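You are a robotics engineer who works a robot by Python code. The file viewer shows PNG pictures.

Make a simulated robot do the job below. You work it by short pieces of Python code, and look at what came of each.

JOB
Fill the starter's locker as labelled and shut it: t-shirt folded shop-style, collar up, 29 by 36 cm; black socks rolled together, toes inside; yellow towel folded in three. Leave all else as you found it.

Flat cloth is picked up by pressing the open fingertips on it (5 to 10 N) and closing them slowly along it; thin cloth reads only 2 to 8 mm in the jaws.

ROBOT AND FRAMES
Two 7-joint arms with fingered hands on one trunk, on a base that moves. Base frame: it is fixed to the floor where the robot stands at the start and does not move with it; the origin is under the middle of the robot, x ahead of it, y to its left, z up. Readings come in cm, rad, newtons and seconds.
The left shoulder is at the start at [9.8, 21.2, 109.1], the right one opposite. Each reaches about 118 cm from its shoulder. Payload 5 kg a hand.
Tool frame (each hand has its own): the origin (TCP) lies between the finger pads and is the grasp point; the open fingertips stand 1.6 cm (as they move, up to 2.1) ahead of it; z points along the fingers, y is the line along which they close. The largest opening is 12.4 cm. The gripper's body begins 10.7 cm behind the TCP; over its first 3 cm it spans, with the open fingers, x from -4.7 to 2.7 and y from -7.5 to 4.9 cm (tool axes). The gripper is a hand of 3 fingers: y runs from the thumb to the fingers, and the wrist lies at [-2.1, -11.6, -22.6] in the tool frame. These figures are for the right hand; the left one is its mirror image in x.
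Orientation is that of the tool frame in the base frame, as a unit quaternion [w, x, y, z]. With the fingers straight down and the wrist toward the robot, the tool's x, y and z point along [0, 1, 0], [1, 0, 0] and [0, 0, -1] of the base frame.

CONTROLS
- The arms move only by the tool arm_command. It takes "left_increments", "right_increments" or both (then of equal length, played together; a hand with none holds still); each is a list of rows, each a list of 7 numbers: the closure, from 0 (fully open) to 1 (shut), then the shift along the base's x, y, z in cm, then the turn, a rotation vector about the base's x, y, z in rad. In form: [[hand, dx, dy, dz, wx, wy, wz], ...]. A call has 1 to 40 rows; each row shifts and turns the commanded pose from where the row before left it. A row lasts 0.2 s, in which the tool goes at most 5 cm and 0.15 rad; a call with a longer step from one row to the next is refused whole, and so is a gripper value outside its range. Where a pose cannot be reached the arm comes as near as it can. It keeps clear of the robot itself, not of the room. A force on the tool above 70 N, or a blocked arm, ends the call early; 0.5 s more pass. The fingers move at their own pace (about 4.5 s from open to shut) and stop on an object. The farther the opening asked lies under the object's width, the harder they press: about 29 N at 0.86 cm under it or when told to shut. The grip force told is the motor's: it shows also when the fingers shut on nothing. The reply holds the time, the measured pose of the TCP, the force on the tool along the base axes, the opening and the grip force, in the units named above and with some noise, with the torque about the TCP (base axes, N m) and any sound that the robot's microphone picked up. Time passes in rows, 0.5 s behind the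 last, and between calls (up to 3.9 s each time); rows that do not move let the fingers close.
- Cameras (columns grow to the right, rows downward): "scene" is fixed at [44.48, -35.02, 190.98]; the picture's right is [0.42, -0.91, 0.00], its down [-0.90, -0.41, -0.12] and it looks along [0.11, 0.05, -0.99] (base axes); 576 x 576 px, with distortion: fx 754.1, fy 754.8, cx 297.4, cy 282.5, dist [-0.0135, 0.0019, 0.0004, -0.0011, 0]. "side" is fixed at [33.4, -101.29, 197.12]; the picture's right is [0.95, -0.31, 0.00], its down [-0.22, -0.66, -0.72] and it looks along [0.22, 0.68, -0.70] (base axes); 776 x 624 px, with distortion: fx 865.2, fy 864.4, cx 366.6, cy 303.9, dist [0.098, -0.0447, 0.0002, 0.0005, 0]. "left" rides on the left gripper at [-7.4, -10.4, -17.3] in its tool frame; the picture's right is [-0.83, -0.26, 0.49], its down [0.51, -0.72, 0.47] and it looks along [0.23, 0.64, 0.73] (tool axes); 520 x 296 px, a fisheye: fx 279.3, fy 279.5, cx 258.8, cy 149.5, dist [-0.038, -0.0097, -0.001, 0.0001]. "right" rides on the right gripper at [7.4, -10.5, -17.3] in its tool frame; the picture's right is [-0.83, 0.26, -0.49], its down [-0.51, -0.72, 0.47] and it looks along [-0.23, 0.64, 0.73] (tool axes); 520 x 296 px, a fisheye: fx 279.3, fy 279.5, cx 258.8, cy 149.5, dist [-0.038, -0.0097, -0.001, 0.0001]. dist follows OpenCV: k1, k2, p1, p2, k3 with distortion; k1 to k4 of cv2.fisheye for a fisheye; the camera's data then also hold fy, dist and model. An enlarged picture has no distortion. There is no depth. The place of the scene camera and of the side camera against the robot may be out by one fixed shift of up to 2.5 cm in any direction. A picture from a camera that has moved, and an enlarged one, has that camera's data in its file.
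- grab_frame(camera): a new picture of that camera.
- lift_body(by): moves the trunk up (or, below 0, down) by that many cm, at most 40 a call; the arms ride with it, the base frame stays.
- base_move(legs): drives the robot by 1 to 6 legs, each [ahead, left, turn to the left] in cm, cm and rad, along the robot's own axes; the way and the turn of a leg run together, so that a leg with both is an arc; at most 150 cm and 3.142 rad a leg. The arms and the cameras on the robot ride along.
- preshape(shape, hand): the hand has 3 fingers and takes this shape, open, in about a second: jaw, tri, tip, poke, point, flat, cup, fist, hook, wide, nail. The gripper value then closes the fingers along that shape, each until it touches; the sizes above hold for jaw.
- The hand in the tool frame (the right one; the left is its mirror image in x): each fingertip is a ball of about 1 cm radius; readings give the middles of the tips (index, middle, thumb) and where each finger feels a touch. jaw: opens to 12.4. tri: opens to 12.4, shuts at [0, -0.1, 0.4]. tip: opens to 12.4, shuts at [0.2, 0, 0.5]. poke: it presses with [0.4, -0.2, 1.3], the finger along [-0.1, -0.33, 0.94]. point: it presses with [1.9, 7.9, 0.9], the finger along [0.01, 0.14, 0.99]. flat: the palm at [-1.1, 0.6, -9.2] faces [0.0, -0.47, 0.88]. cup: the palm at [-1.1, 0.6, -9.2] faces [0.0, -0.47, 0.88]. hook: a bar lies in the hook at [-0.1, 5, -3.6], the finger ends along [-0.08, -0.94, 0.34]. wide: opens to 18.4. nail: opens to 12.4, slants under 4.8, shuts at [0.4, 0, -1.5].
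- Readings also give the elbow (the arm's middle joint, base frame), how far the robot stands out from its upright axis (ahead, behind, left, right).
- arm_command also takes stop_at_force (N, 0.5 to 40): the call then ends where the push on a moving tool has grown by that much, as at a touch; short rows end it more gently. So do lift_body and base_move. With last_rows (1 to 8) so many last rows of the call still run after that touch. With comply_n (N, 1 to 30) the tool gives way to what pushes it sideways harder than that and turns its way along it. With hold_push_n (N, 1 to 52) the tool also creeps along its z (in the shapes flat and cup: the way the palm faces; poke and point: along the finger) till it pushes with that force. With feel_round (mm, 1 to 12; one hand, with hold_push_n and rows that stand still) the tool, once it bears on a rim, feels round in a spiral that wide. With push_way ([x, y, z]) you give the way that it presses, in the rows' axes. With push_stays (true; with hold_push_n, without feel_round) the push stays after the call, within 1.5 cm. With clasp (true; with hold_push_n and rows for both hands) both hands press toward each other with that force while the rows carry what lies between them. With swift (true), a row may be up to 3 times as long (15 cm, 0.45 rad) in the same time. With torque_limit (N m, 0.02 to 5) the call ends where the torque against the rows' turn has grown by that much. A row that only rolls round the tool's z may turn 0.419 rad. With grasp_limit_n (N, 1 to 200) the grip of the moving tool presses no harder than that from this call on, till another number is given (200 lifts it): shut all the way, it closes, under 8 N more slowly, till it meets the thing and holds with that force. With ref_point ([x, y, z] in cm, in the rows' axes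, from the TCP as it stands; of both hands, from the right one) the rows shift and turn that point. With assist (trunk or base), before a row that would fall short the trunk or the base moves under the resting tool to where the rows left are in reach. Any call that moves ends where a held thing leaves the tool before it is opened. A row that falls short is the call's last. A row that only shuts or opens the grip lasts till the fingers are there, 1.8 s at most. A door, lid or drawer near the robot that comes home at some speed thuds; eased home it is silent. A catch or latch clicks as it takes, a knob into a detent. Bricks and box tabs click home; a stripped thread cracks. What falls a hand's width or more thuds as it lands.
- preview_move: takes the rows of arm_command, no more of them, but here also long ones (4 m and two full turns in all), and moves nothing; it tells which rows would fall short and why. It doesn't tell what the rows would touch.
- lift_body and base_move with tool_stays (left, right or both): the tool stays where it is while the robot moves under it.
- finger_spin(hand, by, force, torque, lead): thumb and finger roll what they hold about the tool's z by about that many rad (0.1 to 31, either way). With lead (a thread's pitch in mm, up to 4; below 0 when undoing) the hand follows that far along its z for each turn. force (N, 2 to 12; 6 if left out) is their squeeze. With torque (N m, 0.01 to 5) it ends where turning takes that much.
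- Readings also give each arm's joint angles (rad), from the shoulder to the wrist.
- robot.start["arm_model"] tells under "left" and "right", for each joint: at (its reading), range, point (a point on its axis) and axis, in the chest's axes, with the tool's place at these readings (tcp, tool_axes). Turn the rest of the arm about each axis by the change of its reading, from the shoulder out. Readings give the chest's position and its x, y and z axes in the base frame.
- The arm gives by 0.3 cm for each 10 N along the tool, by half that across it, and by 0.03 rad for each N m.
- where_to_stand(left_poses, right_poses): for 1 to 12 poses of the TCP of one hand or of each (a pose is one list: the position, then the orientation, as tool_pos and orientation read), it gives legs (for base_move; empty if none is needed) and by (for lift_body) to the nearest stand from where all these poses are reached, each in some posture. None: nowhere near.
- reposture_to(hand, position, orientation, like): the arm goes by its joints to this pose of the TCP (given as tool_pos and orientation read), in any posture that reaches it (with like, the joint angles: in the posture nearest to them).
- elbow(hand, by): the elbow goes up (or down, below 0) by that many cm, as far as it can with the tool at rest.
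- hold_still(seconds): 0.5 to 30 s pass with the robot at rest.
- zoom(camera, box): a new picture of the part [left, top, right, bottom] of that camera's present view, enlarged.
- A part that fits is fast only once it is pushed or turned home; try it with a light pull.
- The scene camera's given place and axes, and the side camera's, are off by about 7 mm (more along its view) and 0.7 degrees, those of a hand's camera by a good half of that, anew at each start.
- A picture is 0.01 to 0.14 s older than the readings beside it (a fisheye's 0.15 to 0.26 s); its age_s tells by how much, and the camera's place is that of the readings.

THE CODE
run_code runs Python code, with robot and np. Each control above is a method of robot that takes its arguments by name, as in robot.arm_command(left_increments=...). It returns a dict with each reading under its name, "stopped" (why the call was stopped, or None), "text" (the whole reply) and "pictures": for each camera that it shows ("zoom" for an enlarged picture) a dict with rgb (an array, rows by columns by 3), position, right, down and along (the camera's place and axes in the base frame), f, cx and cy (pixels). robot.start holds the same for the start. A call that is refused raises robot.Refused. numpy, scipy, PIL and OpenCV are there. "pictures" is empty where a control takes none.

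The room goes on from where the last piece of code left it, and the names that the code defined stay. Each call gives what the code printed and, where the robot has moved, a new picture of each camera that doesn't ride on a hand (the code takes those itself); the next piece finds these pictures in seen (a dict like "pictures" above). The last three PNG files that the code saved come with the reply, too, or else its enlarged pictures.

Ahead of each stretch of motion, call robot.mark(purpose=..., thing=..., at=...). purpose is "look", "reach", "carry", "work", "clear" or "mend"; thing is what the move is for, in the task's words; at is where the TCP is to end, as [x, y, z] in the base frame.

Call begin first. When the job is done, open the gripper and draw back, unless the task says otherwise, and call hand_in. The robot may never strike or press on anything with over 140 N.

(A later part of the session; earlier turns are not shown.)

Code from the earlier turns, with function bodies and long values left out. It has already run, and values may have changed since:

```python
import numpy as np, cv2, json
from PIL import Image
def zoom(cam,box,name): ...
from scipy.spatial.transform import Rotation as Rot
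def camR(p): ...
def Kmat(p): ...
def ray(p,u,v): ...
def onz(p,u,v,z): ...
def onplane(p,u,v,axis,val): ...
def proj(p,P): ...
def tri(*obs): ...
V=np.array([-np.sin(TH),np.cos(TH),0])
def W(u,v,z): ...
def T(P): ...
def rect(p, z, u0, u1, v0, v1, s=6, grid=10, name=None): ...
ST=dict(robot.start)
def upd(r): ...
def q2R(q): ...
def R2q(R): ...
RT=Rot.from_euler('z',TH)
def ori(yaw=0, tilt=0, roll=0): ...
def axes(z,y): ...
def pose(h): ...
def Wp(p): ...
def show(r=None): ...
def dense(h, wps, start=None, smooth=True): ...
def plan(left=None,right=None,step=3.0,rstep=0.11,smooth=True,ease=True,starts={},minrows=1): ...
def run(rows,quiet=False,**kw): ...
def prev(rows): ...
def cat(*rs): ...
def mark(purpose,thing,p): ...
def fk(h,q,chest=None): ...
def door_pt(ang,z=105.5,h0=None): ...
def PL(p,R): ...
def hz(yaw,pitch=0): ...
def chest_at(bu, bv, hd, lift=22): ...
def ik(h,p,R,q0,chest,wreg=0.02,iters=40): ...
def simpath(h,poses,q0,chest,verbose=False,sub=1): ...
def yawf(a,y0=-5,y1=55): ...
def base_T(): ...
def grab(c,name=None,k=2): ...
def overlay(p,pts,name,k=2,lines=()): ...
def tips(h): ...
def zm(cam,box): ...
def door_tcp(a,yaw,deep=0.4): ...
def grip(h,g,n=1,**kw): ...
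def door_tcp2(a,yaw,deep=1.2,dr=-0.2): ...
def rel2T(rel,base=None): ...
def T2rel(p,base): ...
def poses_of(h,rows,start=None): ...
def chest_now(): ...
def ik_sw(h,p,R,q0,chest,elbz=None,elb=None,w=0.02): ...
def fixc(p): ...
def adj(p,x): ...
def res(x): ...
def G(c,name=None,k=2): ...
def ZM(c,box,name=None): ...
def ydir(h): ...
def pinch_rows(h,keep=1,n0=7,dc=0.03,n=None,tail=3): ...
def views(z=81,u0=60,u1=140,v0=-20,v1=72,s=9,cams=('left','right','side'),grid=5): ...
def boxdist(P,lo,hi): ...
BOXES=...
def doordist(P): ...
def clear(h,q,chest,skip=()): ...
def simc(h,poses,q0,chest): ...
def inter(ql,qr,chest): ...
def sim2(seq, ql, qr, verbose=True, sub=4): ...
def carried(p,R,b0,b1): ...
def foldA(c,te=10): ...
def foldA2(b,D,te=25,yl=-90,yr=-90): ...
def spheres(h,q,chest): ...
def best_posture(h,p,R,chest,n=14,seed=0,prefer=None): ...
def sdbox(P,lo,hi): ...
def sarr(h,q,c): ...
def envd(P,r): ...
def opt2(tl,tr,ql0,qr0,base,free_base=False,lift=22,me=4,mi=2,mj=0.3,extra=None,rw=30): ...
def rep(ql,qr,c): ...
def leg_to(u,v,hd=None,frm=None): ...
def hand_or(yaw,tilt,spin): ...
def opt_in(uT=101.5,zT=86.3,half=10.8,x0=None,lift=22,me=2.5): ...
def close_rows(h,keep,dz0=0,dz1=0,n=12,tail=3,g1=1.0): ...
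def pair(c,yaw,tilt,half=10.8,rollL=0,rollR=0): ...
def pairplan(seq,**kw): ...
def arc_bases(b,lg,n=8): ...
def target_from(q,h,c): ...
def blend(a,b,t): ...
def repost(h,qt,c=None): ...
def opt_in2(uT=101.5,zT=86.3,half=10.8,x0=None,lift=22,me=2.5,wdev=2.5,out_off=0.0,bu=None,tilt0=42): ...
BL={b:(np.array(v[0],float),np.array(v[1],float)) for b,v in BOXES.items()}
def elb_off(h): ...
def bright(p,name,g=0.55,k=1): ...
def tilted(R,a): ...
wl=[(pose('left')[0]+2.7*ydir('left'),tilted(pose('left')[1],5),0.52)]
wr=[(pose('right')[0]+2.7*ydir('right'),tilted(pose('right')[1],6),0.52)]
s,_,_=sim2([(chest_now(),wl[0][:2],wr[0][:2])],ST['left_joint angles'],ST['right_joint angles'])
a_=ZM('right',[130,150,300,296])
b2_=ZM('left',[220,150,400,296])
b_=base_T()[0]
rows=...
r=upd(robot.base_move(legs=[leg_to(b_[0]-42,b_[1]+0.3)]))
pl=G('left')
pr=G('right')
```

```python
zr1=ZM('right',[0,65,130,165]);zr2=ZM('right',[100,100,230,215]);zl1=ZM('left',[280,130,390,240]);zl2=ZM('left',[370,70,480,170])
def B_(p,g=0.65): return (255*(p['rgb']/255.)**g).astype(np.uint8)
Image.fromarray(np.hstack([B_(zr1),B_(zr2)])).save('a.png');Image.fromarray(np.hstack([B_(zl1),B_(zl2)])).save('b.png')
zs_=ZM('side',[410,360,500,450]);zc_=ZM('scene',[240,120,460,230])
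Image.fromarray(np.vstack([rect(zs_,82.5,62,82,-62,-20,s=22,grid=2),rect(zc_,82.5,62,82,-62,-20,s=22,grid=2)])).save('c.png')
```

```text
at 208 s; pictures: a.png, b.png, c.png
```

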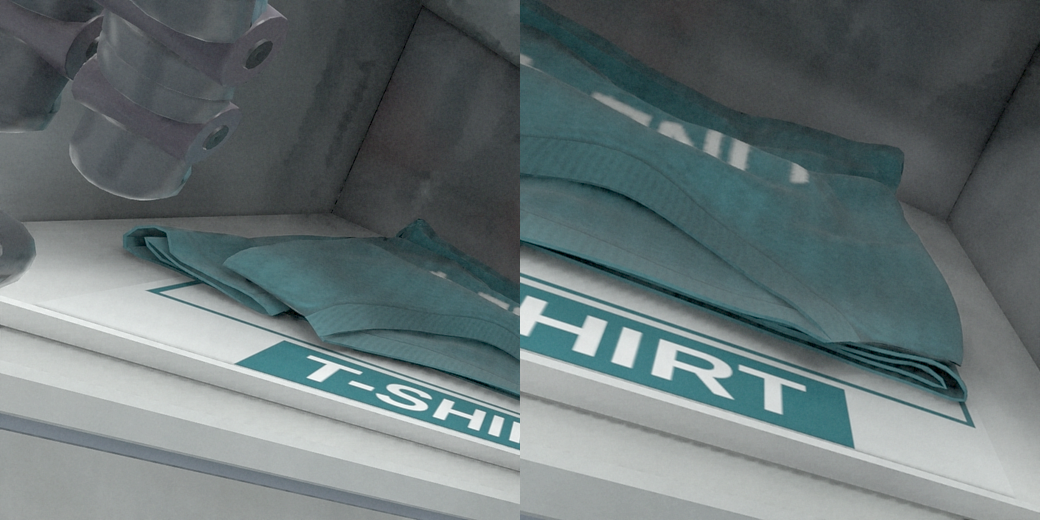

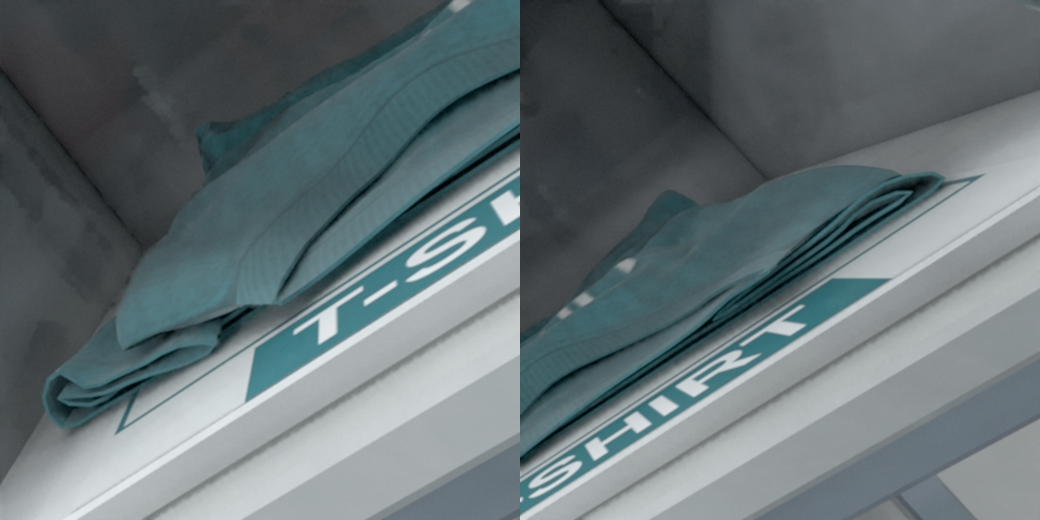

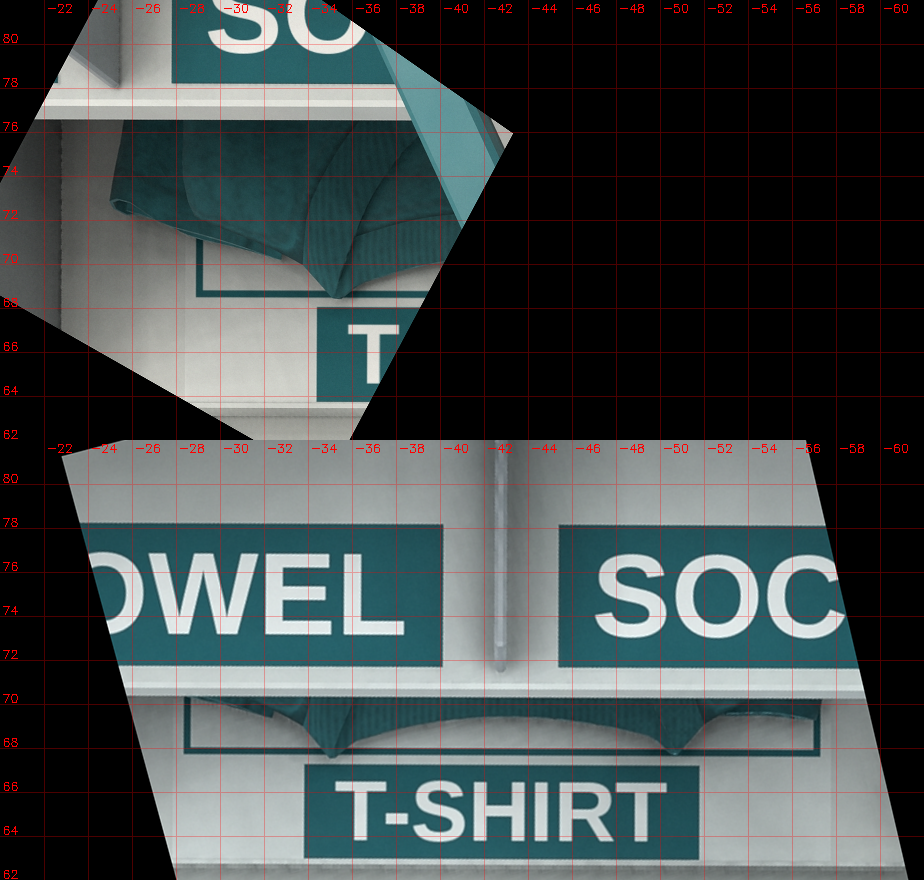

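```python
print('outline FL',T(onz(zr1,147,290,81.6)),T(onz(zl1,115,435,81.6)),'FR',T(onz(zr2,974-520,427,81.6)),T(onz(zl2,983-520,174,81.6)))
print('hem left corner',T(tri((zr1,125,240),(zl1,47,402))[0]),'hem right corner',T(tri((zr2,966-520,392),(zl2,943-520,179))[0]))
print('back left top',T(tri((zr1,419,219),(zl1,200,125))[0]),'back right top',T(tri((zr2,901-520,148),(zl2,668-520,191))[0]))
for z in(82.6,83.3,84):
    print(z,'right edge',[T(onz(zr2,u-520,v,z))[:2].round(1) for u,v in((963,355),(958,320),(935,265),(905,220),(897,190))])
    print(z,'left edge',[T(onz(zr1,u,v,z))[:2].round(1) for u,v in((135,228),(200,233),(260,238),(340,237),(395,236))])
pB=fixc(seen['side'])
```

```text
outline FL [ 67.24 -29.25  81.6 ] [ 65.33 -30.05  81.6 ] FR [ 67.09 -56.37  81.6 ] [ 65.16 -56.09  81.6 ]
hem left corner [ 69.22 -27.17  82.74] hem right corner [ 74.06 -58.63  80.15]
back left top [ 99.29 -31.45  85.15] back right top [106.8  -58.29  84.3 ]
82.6 right edge [array([ 71.4, -56.4]), array([ 75.8, -57.1]), array([ 83.7, -57.4]), array([ 91.3, -56.9]), array([ 99.3, -57.5])]
82.6 left edge [array([ 71.8, -26. ]), array([ 75. , -26.9]), array([ 78.7, -27.9]), array([ 88.2, -29. ]), array([ 98.6, -30.2])]
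83.3 right edge [array([ 69.3, -55.5]), array([ 73.4, -56.2]), array([ 80.9, -56.5]), array([ 88., -56.]), array([ 95.5, -56.6])]
83.3 left edge [array([ 69.7, -27.1]), array([ 72.7, -27.9]), array([ 76.2, -28.8]), array([ 85. , -29.8]), array([ 94.9, -30.9])]
84 right edge [array([ 67.2, -54.7]), array([ 71. , -55.3]), array([ 78. , -55.6]), array([ 84.7, -55.1]), array([ 91.7, -55.7])]
84 left edge [array([ 67.6, -28.1]), array([ 70.4, -28.8]), array([ 73.6, -29.7]), array([ 81.9, -30.7]), array([ 91.1, -31.7])]
at 208 s; pictures: none, as the robot has not moved
```

```python
print(ST.keys())
print(base_T(), pose('left'), pose('right'))
```

```text
dict_keys(['stopped', 'text', 't', 'left_tool_pos', 'left_orientation', 'left_force', 'left_ft_torque', 'left_grip_width', 'left_grip_force', 'left_shape', 'left_fingertips', 'left_joint angles', 'left_elbow', 'right_tool_pos', 'right_orientation', 'right_force', 'right_ft_torque', 'right_grip_width', 'right_grip_force', 'right_shape', 'right_fingertips', 'right_joint angles', 'right_elbow', 'trunk travel left (down, up)', 'robot x, y, heading', 'stands out', 'chest position', 'chest axes', 'pictures', 'arm_model', "right joints allow a turn about the tool's z of", 'left_mean force', 'right_mean force', 'right_touch', 'stopped in row 11 (right hand)', "left joints allow a turn about the tool's z of", 'cut short', 'right hand out of reach, approached as far as the arm can', 'left hand out of reach, approached as far as the arm can'])
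(array([-52.95, -43.14]), np.float64(0.1986487533286532)) (array([ 54.09, -32.88,  88.76]), Rotation.from_matrix(array([[-0.29,  0.58,  0.76],
                            [ 0.95,  0.06,  0.32],
                            [ 0.14,  0.81, -0.57]]))) (array([ 54.23, -54.31,  88.43]), Rotation.from_matrix(array([[ 0.08,  0.71,  0.7 ],
                            [ 1.  , -0.1 , -0.01],
                            [ 0.06,  0.7 , -0.72]])))
at 208 s; pictures: none, as the robot has not moved
```

```python
print(BOXES, BL)
pl=G('left','l.png'); pr=G('right','r.png'); ps=G('side','s.png',k=1)
```

```text
{'lwall': ([63.7, -22.1, 80], [107.7, -20.7, 134]), 'rwall': ([63.7, -64.89999999999999, 80], [107.7, -63.5, 134]), 'top': ([63.7, -64.89999999999999, 132.6], [107.7, -20.7, 134.1]), 'shelf': ([63.7, -64.89999999999999, 106.1], [107.7, -20.7, 107.6]), 'floor': ([63.7, -64.89999999999999, 80], [107.7, -20.7, 81.5]), 'back': ([106.2, -64.89999999999999, 80], [107.7, -20.7, 134]), 'div': ([64.4, -43.0, 107.6], [107, -42.199999999999996, 111]), 'table': ([61.3, -65.7, 77], [136, 141, 80]), 'rail': ([134.5, -65.7, 80], [137, 141, 90]), 'wall': ([137, -200, 0], [150, 300, 300])} {'lwall': (array([ 63.7, -22.1,  80. ]), array([107.7, -20.7, 134. ])), 'rwall': (array([ 63.7, -64.9,  80. ]), array([107.7, -63.5, 134. ])), 'top': (array([ 63.7, -64.9, 132.6]), array([107.7, -20.7, 134.1])), 'shelf': (array([ 63.7, -64.9, 106.1]), array([107.7, -20.7, 107.6])), 'floor': (array([ 63.7, -64.9,  80. ]), array([107.7, -20.7,  81.5])), 'back': (array([106.2, -64.9,  80. ]), array([107.7, -20.7, 134. ])), 'div': (array([ 64.4, -43. , 107.6]), array([107. , -42.2, 111. ])), 'table': (array([ 61.3, -65.7,  77. ]), array([136., 141.,  80.])), 'rail': (array([134.5, -65.7,  80. ]), array([137., 141.,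  90.])), 'wall': (array([ 137., -200.,    0.]), array([150., 300., 300.]))}
at 208 s; pictures: l.png, r.png, s.png
```

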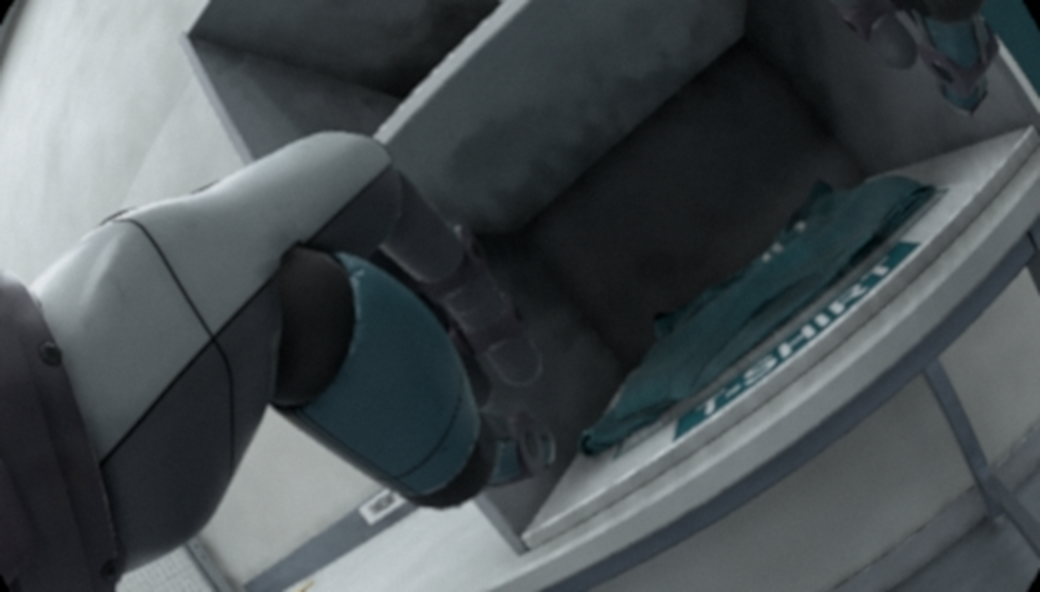

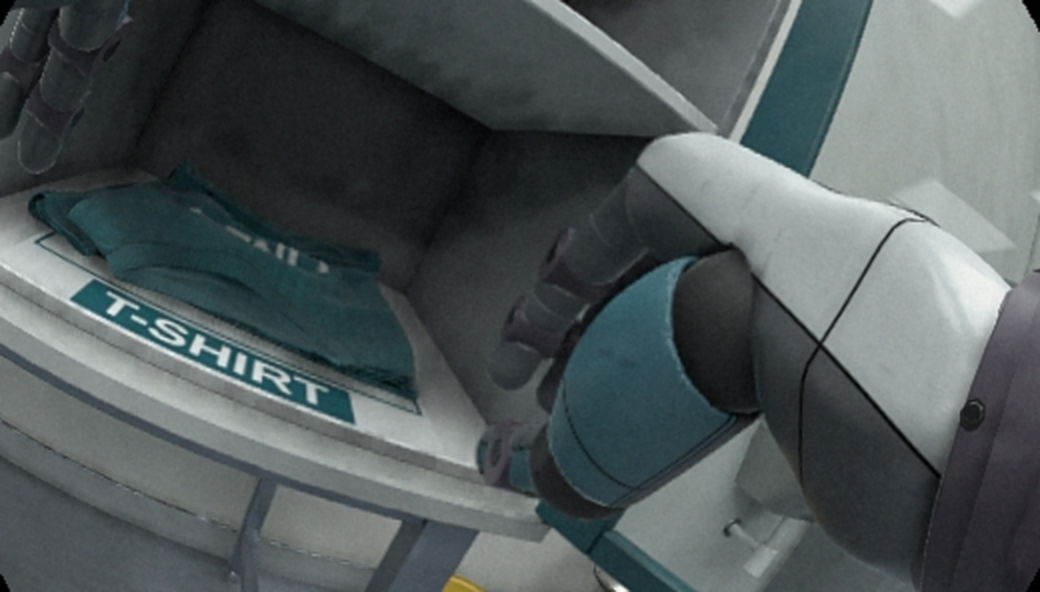

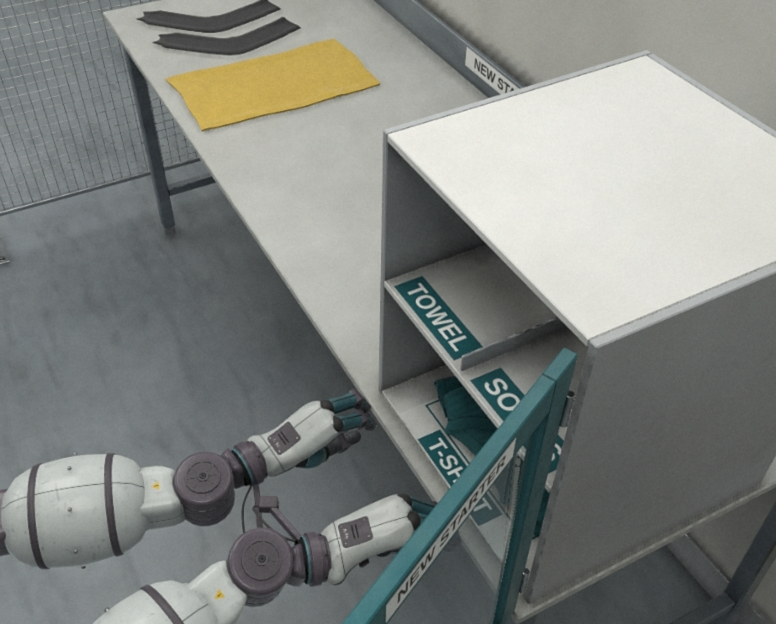

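```python
z1=ZM('side',[400,340,540,480],'a.png')
z2=ZM('right',[0,70,230,220]); bright(z2,'b.png',0.6)
z3=ZM('left',[270,70,490,240]); bright(z3,'c.png',0.6)
print(ST['left_joint angles'],ST['right_joint angles'],ST['left_fingertips'])
```

```text
[1.084, -0.005, -0.382, 0.826, -1.504, -0.408, 1.616] [1.107, -0.021, -0.33, 0.862, -1.011, -0.538, 1.319] [[-0.83, 1.69, 0.51], [1.6, 1.78, 0.52], [-0.01, -1.83, 0.41]]
at 208 s; pictures: a.png, b.png, c.png
```

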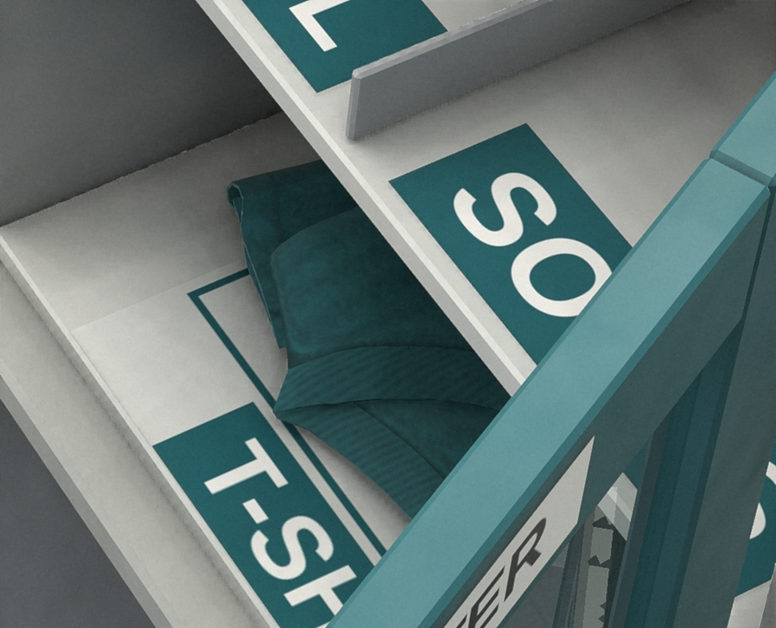

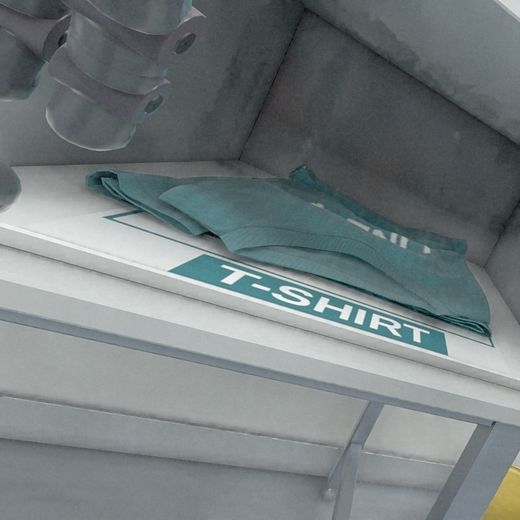

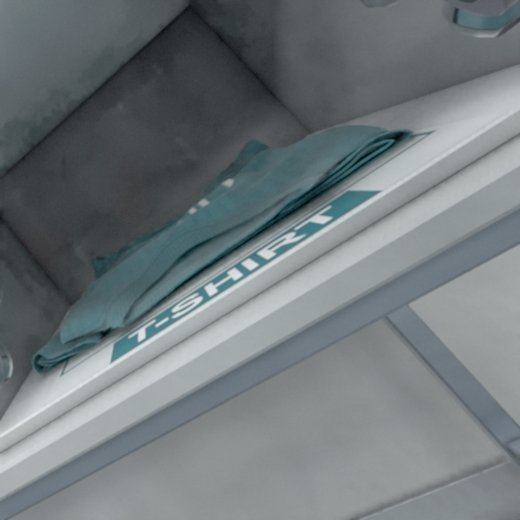

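```python
pL,RL=pose('left');pR,RR=pose('right')
ql=np.array(ST['left_joint angles']);qr=np.array(ST['right_joint angles'])
b0=(*base_T()[0],base_T()[1])
def tipsat(h,p,R,tp=None): return p+(RT.inv()*R).apply(np.array(ST[h+'_fingertips'] if tp is None else tp))
def spin(R,a): return R*Rot.from_euler('z',a,degrees=True)
def yawed(R,a): return Rot.from_euler('z',a,degrees=True)*R
for sp in(-20,0,20):
    R=spin(RL,sp);print(sp,(RT.inv()*R).as_matrix()[:,1],tipsat('left',np.zeros(3),R))
# triangulate corner again
ps=z1
print('corner side',T(onz(z1,231,190,82.6)),T(onz(z1,320,161,83)), 'top corner',T(onz(z1,272,252,83.3)))
X,e=tri((z1,231,190),(z2,88,181),(z3,36,360));print(T(X),e)
print('right front corner',T(tri((z2,490,333),(z3,412,135))[0]))
print('outline corners',T(onz(z1,190,293,81.5)),T(onz(z2,106,217,81.5)),T(onz(z3,63,375,81.5)),T(onz(z2,493,346,81.5)))
print('wall foot',T(onz(z1,0,228,81.5)),T(onz(z1,280,113,81.5)))
```

```text
-20 [0.51 0.3  0.81] [[ 1.53 -0.18  1.2 ]
 [ 0.81  2.12  0.91]
 [-0.59 -0.48 -1.71]]
0 [ 0.58 -0.04  0.81] [[ 1.5  -0.79  0.96]
 [ 1.26  1.59  1.37]
 [-0.74  0.14 -1.72]]
20 [ 0.59 -0.37  0.71] [[ 1.34 -1.29  0.57]
 [ 1.6   0.88  1.63]
 [-0.76  0.75 -1.54]]
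corner side [ 72.6  -25.38  82.6 ] [ 76.2  -26.02  83.  ] top corner [ 72.02 -29.22  83.3 ]
[ 72.8  -25.56  82.02] [0.49, 0.53, 0.52]
right front corner [ 75.21 -58.97  79.79]
outline corners [ 69.1  -28.25  81.5 ] [ 67.6  -29.21  81.5 ] [ 65.69 -30.19  81.5 ] [ 67.59 -56.4   81.5 ]
wall foot [ 64.29 -22.05  81.5 ] [ 76.94 -22.1   81.5 ]
at 208 s; pictures: none, as the robot has not moved
```

```python
RLt=yawed(spin(RL,12),8)
RRt=ori(12,36,0)
def tcp_for(h,R,thumb): return np.array(thumb)-tipsat(h,np.zeros(3),R)[2]
print(tipsat('left',np.zeros(3),RLt),tipsat('right',np.zeros(3),RRt))
L0=tcp_for('left',RLt,(74.8,-24.4,82.75));L1=L0+[0,-3.6,0]
Rp=tcp_for('right',RRt,(73.5,-44,83.6))
for bt in[(-28,-43.1,0.2),(-25,-40,0.2),(-22,-40,0.2)]:
    c=chest_at(*bt)
    print('base',bt)
    a=carried(pL,RL,b0,bt);b=carried(pR,RR,b0,bt)
    print(sim2([(chest_at(*b0),(pL,RL),(pR,RR)),(c,(L0+[0,-1,3],RLt),(Rp+[0,0,3],RRt)),(c,(L0,RLt),(Rp,RRt)),(c,(L1,RLt),(Rp,RRt))],ql,qr)[0])
```

```text
[[ 1.56 -0.9   0.74]
 [ 1.3   1.38  1.55]
 [-0.83  0.4  -1.63]] [[ 1.49  1.07  0.54]
 [ 1.99 -1.22  0.73]
 [-1.18 -0.32 -1.22]]
base (-28, -43.1, 0.2)
   l [ 54. -33.  89.] err 0.0 q [ 1.1 -0.  -0.4  0.8 -1.5 -0.4  1.6] elb [-14. -23.  98.] m0.40j2 {}
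   r [ 54. -54.  88.] err 0.0 q [ 1.1 -0.  -0.3  0.9 -1.  -0.5  1.3] elb [-13. -62.  99.] m0.38j2 {}
   inter (0.9, 'cam', 'cam')
   l [ 76. -26.  87.] err 0.0 q [ 1.   0.1 -0.3  1.  -1.3 -0.4  1.2] elb [  7. -20.  94.] m0.46j2 {'lwall': (2.6, 'hand'), 'floor': (4.9, 'thumbbase')}
   r [ 75. -44.  88.] err 0.0 q [ 1.1  0.1 -0.7  1.  -0.1 -0.4  0.7] elb [ 13. -69.  99.] m0.55j2 {}
   inter (4.3, 'wrist', 'cam')
   l [ 76. -25.  84.] err 0.0 q [ 1.   0.1 -0.3  0.9 -1.5 -0.3  1.4] elb [  7. -20.  94.] m0.47j2 {'lwall': (1.6, 'hand'), 'floor': (1.9, 'thumbbase'), 'table': (3.4, 'thumbbase')}
   r [ 75. -44.  85.] err 0.0 q [ 1.1  0.1 -0.7  1.  -0.1 -0.4  0.7] elb [ 12. -68.  99.] m0.53j2 {}
   inter (5.0, 'wrist', 'cam')
   l [ 76. -28.  84.] err 0.0 q [ 1.   0.  -0.3  0.9 -1.5 -0.4  1.4] elb [  8. -22.  94.] m0.43j2 {'floor': (1.9, 'thumbbase'), 'table': (3.4, 'thumbbase')}
   r [ 75. -44.  85.] err 0.0 q [ 1.1  0.1 -0.7  1.  -0.1 -0.4  0.7] elb [ 12. -68.  99.] m0.53j2 {}
   inter (1.6, 'wrist', 'cam')
{'err': np.float64(0.0), 'inter': 0.9, 'env': 1.6, 'margin': np.float64(0.38)}
base (-25, -40, 0.2)
   l [ 54. -33.  89.] err 0.0 q [ 1.1 -0.  -0.4  0.8 -1.5 -0.4  1.6] elb [-14. -23.  98.] m0.40j2 {}
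   r [ 54. -54.  88.] err 0.0 q [ 1.1 -0.  -0.3  0.9 -1.  -0.5  1.3] elb [-13. -62.  99.] m0.38j2 {}
   inter (0.9, 'cam', 'cam')
   l [ 76. -26.  87.] err 0.0 q [ 0.9  0.  -0.3  1.1 -1.2 -0.4  1.1] elb [  8. -19.  92.] m0.42j2 {'lwall': (2.6, 'hand'), 'floor': (4.9, 'thumbbase')}
   r [ 75. -44.  88.] err 0.0 q [ 1.1  0.2 -0.7  1.2 -0.  -0.5  0.6] elb [ 13. -70.  97.] m0.63j2 {'door': (4.2, 'elbow')}
   inter (4.4, 'wrist', 'cam')
   l [ 76. -25.  84.] err 0.0 q [ 0.9  0.  -0.3  1.1 -1.4 -0.4  1.2] elb [  8. -18.  92.] m0.43j2 {'lwall': (1.6, 'hand'), 'floor': (1.9, 'thumbbase'), 'table': (3.4, 'thumbbase')}
   r [ 75. -44.  85.] err 0.0 q [ 1.   0.2 -0.6  1.1 -0.1 -0.4  0.6] elb [ 13. -69.  97.] m0.61j2 {}
   inter (5.2, 'wrist', 'cam')
   l [ 76. -28.  84.] err 0.0 q [ 0.9 -0.  -0.3  1.  -1.4 -0.4  1.2] elb [  8. -20.  92.] m0.39j2 {'floor': (1.9, 'thumbbase'), 'table': (3.4, 'thumbbase')}
   r [ 75. -44.  85.] err 0.0 q [ 1.   0.2 -0.6  1.1 -0.1 -0.4  0.6] elb [ 13. -69.  97.] m0.61j2 {}
   inter (1.8, 'wrist', 'cam')
{'err': np.float64(0.0), 'inter': 0.9, 'env': 1.6, 'margin': np.float64(0.38)}
base (-22, -40, 0.2)
   l [ 54. -33.  89.] err 0.0 q [ 1.1 -0.  -0.4  0.8 -1.5 -0.4  1.6] elb [-14. -23.  98.] m0.40j2 {}
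   r [ 54. -54.  88.] err 0.0 q [ 1.1 -0.  -0.3  0.9 -1.  -0.5  1.3] elb [-13. -62.  99.] m0.38j2 {}
   inter (0.9, 'cam', 'cam')
   l [ 76. -26.  87.] err 0.0 q [ 0.8  0.  -0.3  1.2 -1.1 -0.4  1. ] elb [  8. -18.  90.] m0.44j2 {'lwall': (2.6, 'hand'), 'floor': (4.9, 'thumbbase')}
   r [ 75. -44.  88.] err 0.0 q [ 1.   0.3 -0.6  1.3 -0.1 -0.5  0.6] elb [ 14. -71.  96.] m0.65j2 {'door': (3.0, 'elbow')}
   inter (4.5, 'wrist', 'cam')
   l [ 76. -25.  84.] err 0.0 q [ 0.8  0.  -0.3  1.2 -1.3 -0.4  1.1] elb [  7. -18.  90.] m0.43j2 {'lwall': (1.6, 'hand'), 'floor': (1.9, 'thumbbase'), 'table': (3.4, 'thumbbase')}
   r [ 75. -44.  85.] err 0.0 q [ 1.   0.2 -0.6  1.3 -0.1 -0.5  0.6] elb [ 13. -70.  95.] m0.63j2 {'door': (4.0, 'elbow')}
   inter (5.3, 'wrist', 'cam')
   l [ 76. -28.  84.] err 0.0 q [ 0.8 -0.  -0.3  1.2 -1.3 -0.4  1.1] elb [  8. -20.  90.] m0.39j2 {'floor': (1.9, 'thumbbase'), 'table': (3.4, 'thumbbase')}
   r [ 75. -44.  85.] err 0.0 q [ 1.   0.2 -0.6  1.3 -0.1 -0.5  0.6] elb [ 13. -70.  95.] m0.63j2 {'door': (4.0, 'elbow')}
   inter (1.9, 'wrist', 'cam')
{'err': np.float64(0.0), 'inter': 0.9, 'env': 1.6, 'margin': np.float64(0.38)}
at 208 s; pictures: none, as the robot has not moved
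```

```python
bt=(-30,-40.5,0.2);c=chest_at(*bt)
a=carried(pL,RL,b0,bt);b=carried(pR,RR,b0,bt)
rows=plan(left=[(L0+[0,-0.6,2.6],RLt)],right=[(Rp+[0,-1,2.0],RRt)],starts={'left':a,'right':b},step=2.0,rstep=0.07)
seq=[(c,x,y) for x,y in zip(poses_of('left',rows,a),poses_of('right',rows,b))]
res=sim2([(chest_at(*b0),(pL,RL),(pR,RR)),(c,a,b)]+seq,ql,qr,verbose=False)[0];print(res)
for s in seq: print(sim2([(c,a,b),s],ql,qr,verbose=False)[0]['inter'],end=' ')
if res['inter']>0.5 and res['env']>1.2:
    mark('reach','t-shirt corner that sticks out',L0+[0,-0.6,2.6])
    r=upd(robot.base_move(legs=[leg_to(bt[0],bt[1])]));show(r)
    rows=plan(left=[(L0+[0,-0.6,2.6],RLt)],right=[(Rp+[0,-1,2.0],RRt)],step=2.0,rstep=0.07)
    r=run(rows)
    print(tips('left'),tips('right'))
    z1=ZM('side',[380,320,560,500],'a.png')
    pl=G('left');bright(pl,'b.png',0.6,2);pr=G('right');bright(pr,'c.png',0.6,2)
```

```text
{'err': np.float64(0.0), 'inter': 0.8, 'env': 2.2, 'margin': np.float64(0.38)}
0.8 0.9 0.9 0.9 0.9 0.9 0.9 0.9 0.9 t 210.7 stopped: None | base [-22.61, -45.19, 0.182] trunk [-49.8, 6.5]
 left: p [ 76.98 -30.17  89.  ] y [ 0.58 -0.04  0.81] z [ 0.8   0.18 -0.57] F [-0.9 -0.6 -0.1] w 1.45 gf 0.0 elb [  9. -21.  98.] q [ 1.09 -0.01 -0.38  0.82 -1.51 -0.41  1.62]
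 right: p [ 77.1  -51.61  88.71] y [ 0.68 -0.22  0.7 ] z [ 0.69 -0.13 -0.71] F [0.6 0.8 2. ] w 1.66 gf 0.2 elb [ 10. -59.  99.] q [ 1.11 -0.02 -0.33  0.86 -1.01 -0.54  1.32]
t 213.1 stopped: None | base [-22.61, -45.19, 0.182] trunk [-49.8, 6.5]
 left: p [ 75.7  -25.41  86.96] y [ 0.63 -0.16  0.76] z [ 0.77  0.29 -0.57] F [-0.7 -0.6  0. ] w 1.45 gf 0.0 elb [  8. -19.  96.] q [ 1.04  0.03 -0.35  0.88 -1.42 -0.38  1.36]
 right: p [ 74.78 -44.68  86.81] y [0.79 0.16 0.59] z [ 0.58  0.12 -0.81] F [0.  0.7 1.5] w 1.66 gf 0.1 elb [ 12. -68. 102.] q [ 1.19  0.19 -0.74  0.94 -0.02 -0.37  0.7 ]
[[ 77.26 -26.31  87.71]
 [ 77.   -24.03  88.51]
 [ 74.87 -25.02  85.33]] [[ 76.27 -43.62  87.35]
 [ 76.76 -45.92  87.54]
 [ 73.59 -45.    85.59]]
at 213 s; pictures: scene, side, a.png, b.png, c.png
```

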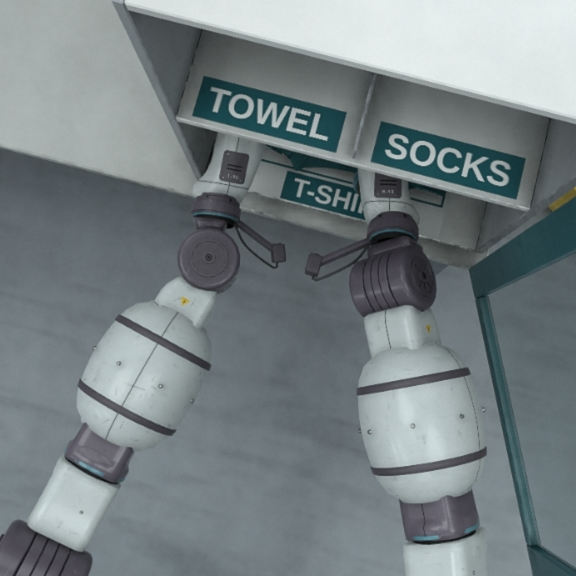

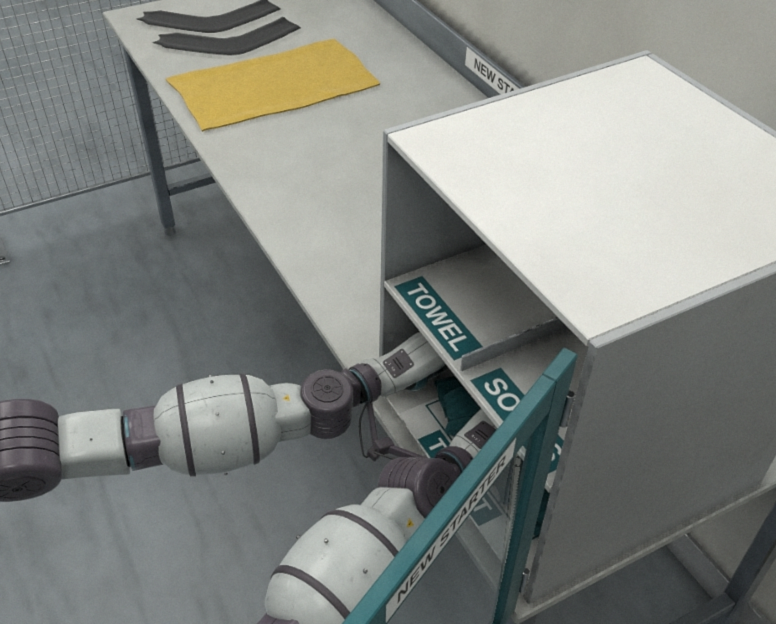

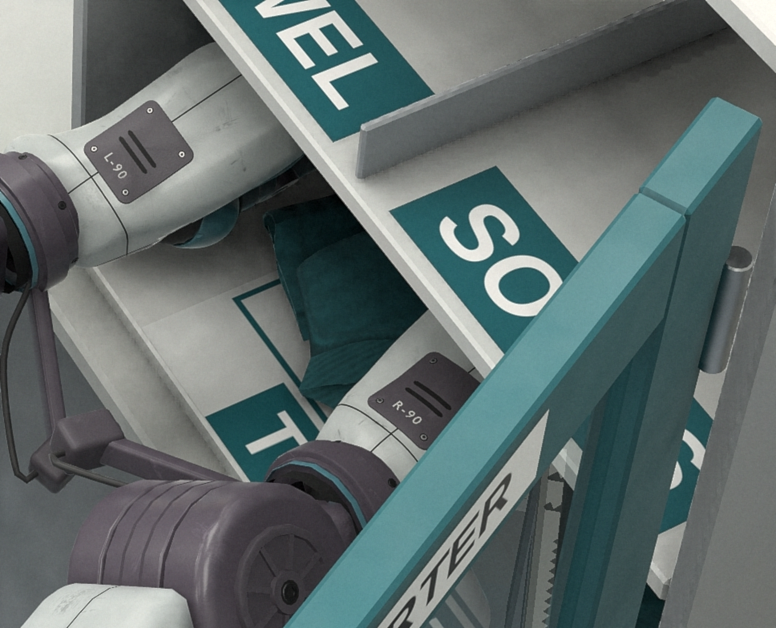

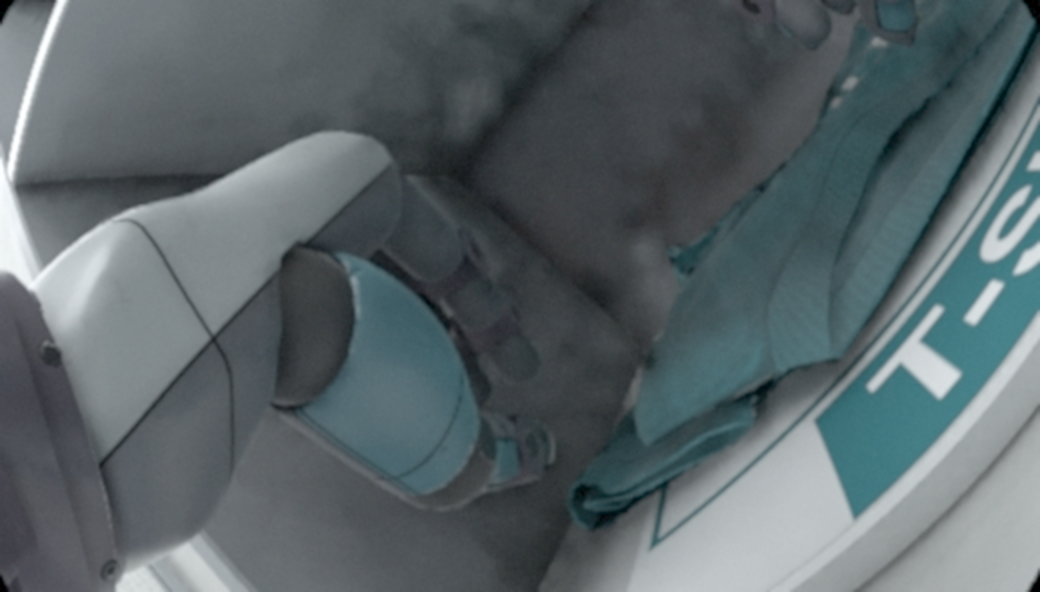

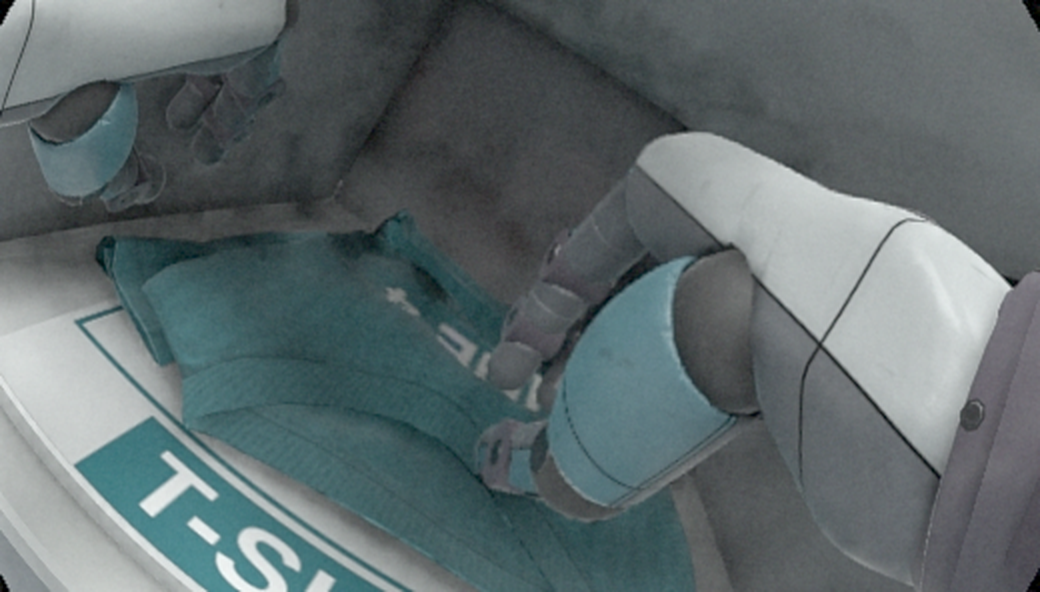

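```python
mark('work','t-shirt: tuck the corner in',L1)
dl=Wp(L0-pose('left')[0])
g=0.88
Lrows=[[g,*map(float,dl*[0.5,0.5,0.15]),0,0,0],[g,*map(float,dl*[0.5,0.5,0.3]),0,0,0],[g,0,0,float(dl[2]*0.3),0,0,0],[g,0,0,float(dl[2]*0.25),0,0,0]]+[[g,0,0,0,0,0,0]]*6
Rrows=[[g,0,0,-0.4,0,0,0]]*4+[[g,0,0,-0.25,0,0,0]]*6
r=run({'left_increments':Lrows,'right_increments':Rrows},stop_at_force=3)
print(tips('left'),tips('right'))
pl=G('left');bright(pl,'b.png',0.6,2);pr=G('right');bright(pr,'c.png',0.6,2)
```

```text
t 216.3 stopped: stopped in row 10 (right hand): the force on the tool changed by as much as was asked; the commanded pose now lies on the row's line, as far along as the tool got | base [-22.6, -45.19, 0.182] trunk [-49.8, 6.5]
 left: p [ 75.56 -24.81  84.4 ] y [ 0.63 -0.16  0.76] z [ 0.77  0.29 -0.57] F [-0.7 -0.6  0.1] w 1.45 gf 0.0 elb [  8. -18.  97.] q [ 1.05  0.05 -0.4   0.82 -1.52 -0.4   1.53]
 right: p [ 74.68 -44.59  83.96] y [0.79 0.16 0.59] z [ 0.57  0.12 -0.81] F [0.6 0.4 3.7] w 1.57 gf 0.0 elb [ 12. -67. 101.] q [ 1.18  0.16 -0.71  0.87 -0.07 -0.31  0.71]
  > stopped in row 10 (right hand): the force on the tool changed by as much as was asked; the commanded pose now lies on the row's line, as far along as the tool got
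[[ 77.12 -25.7   85.15]
 [ 76.86 -23.42  85.95]
 [ 74.73 -24.41  82.76]] [[ 76.18 -43.52  84.5 ]
 [ 76.67 -45.82  84.69]
 [ 73.5  -44.84  82.74]]
at 216 s; pictures: scene, side, b.png, c.png
```

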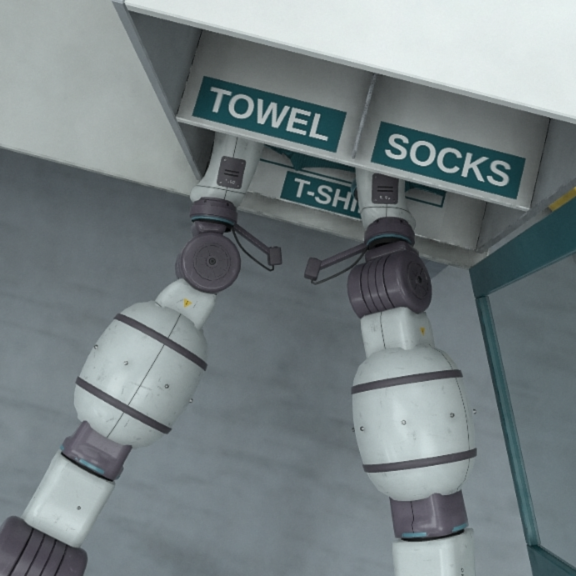

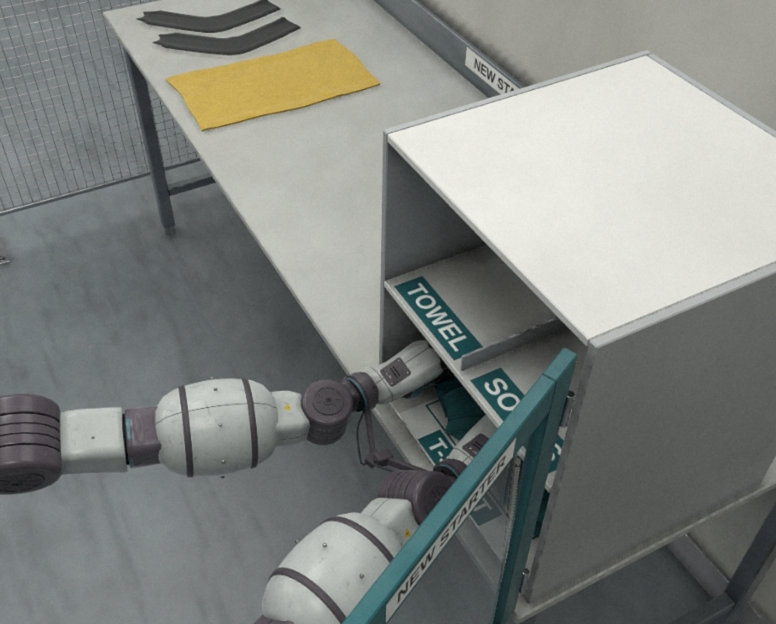

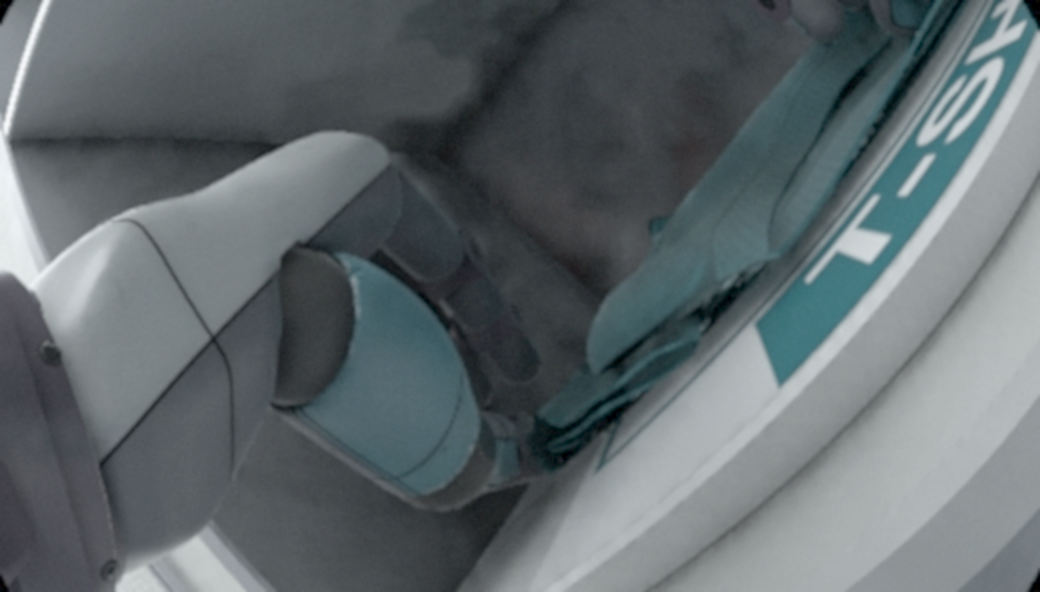

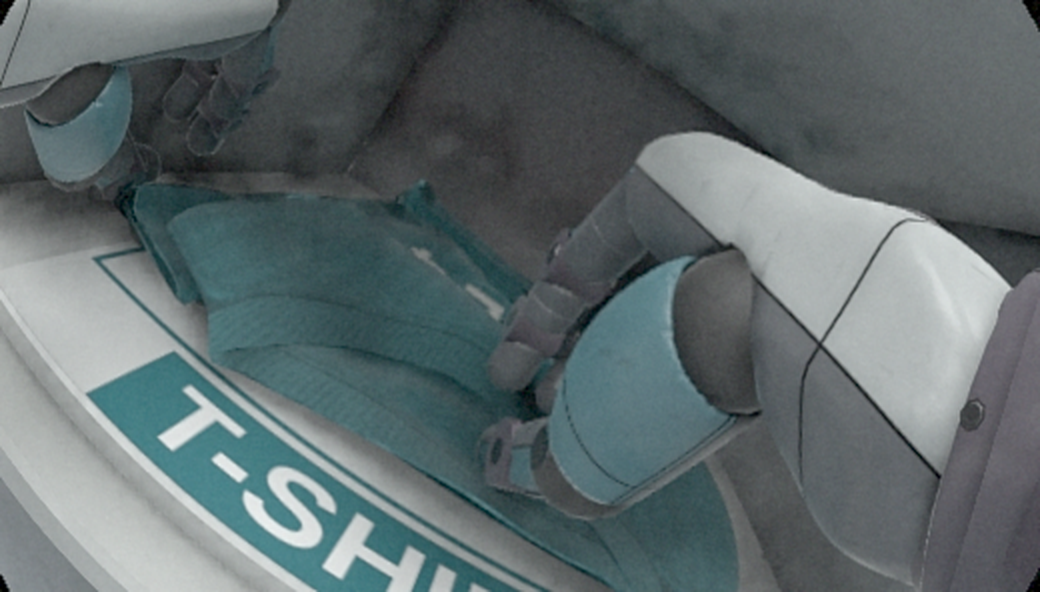

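```python
rows=plan(left=[(L0+[0.3,-3.8,0.0],RLt)],step=0.7)
r=run(rows)
pl=G('left');bright(pl,'b.png',0.6,2);pr=G('right');bright(pr,'c.png',0.6,2)
z1=ZM('side',[380,320,560,500],'a.png')
```

```text
t 218.2 stopped: None | base [-22.61, -45.19, 0.182] trunk [-49.8, 6.5]
 left: p [ 75.93 -28.63  84.49] y [ 0.63 -0.16  0.76] z [ 0.77  0.29 -0.57] F [-0.8 -0.4 -0.1] w 1.45 gf 0.1 elb [  9. -20.  98.] q [ 1.08  0.01 -0.43  0.76 -1.55 -0.44  1.56]
 right: p [ 74.69 -44.6   84.06] y [0.79 0.16 0.59] z [ 0.57  0.12 -0.81] F [0.8 0.2 5.1] w 1.48 gf 0.0 elb [ 12. -67. 101.] q [ 1.18  0.16 -0.71  0.87 -0.07 -0.31  0.71]
at 218 s; pictures: scene, side, b.png, c.png, a.png
```

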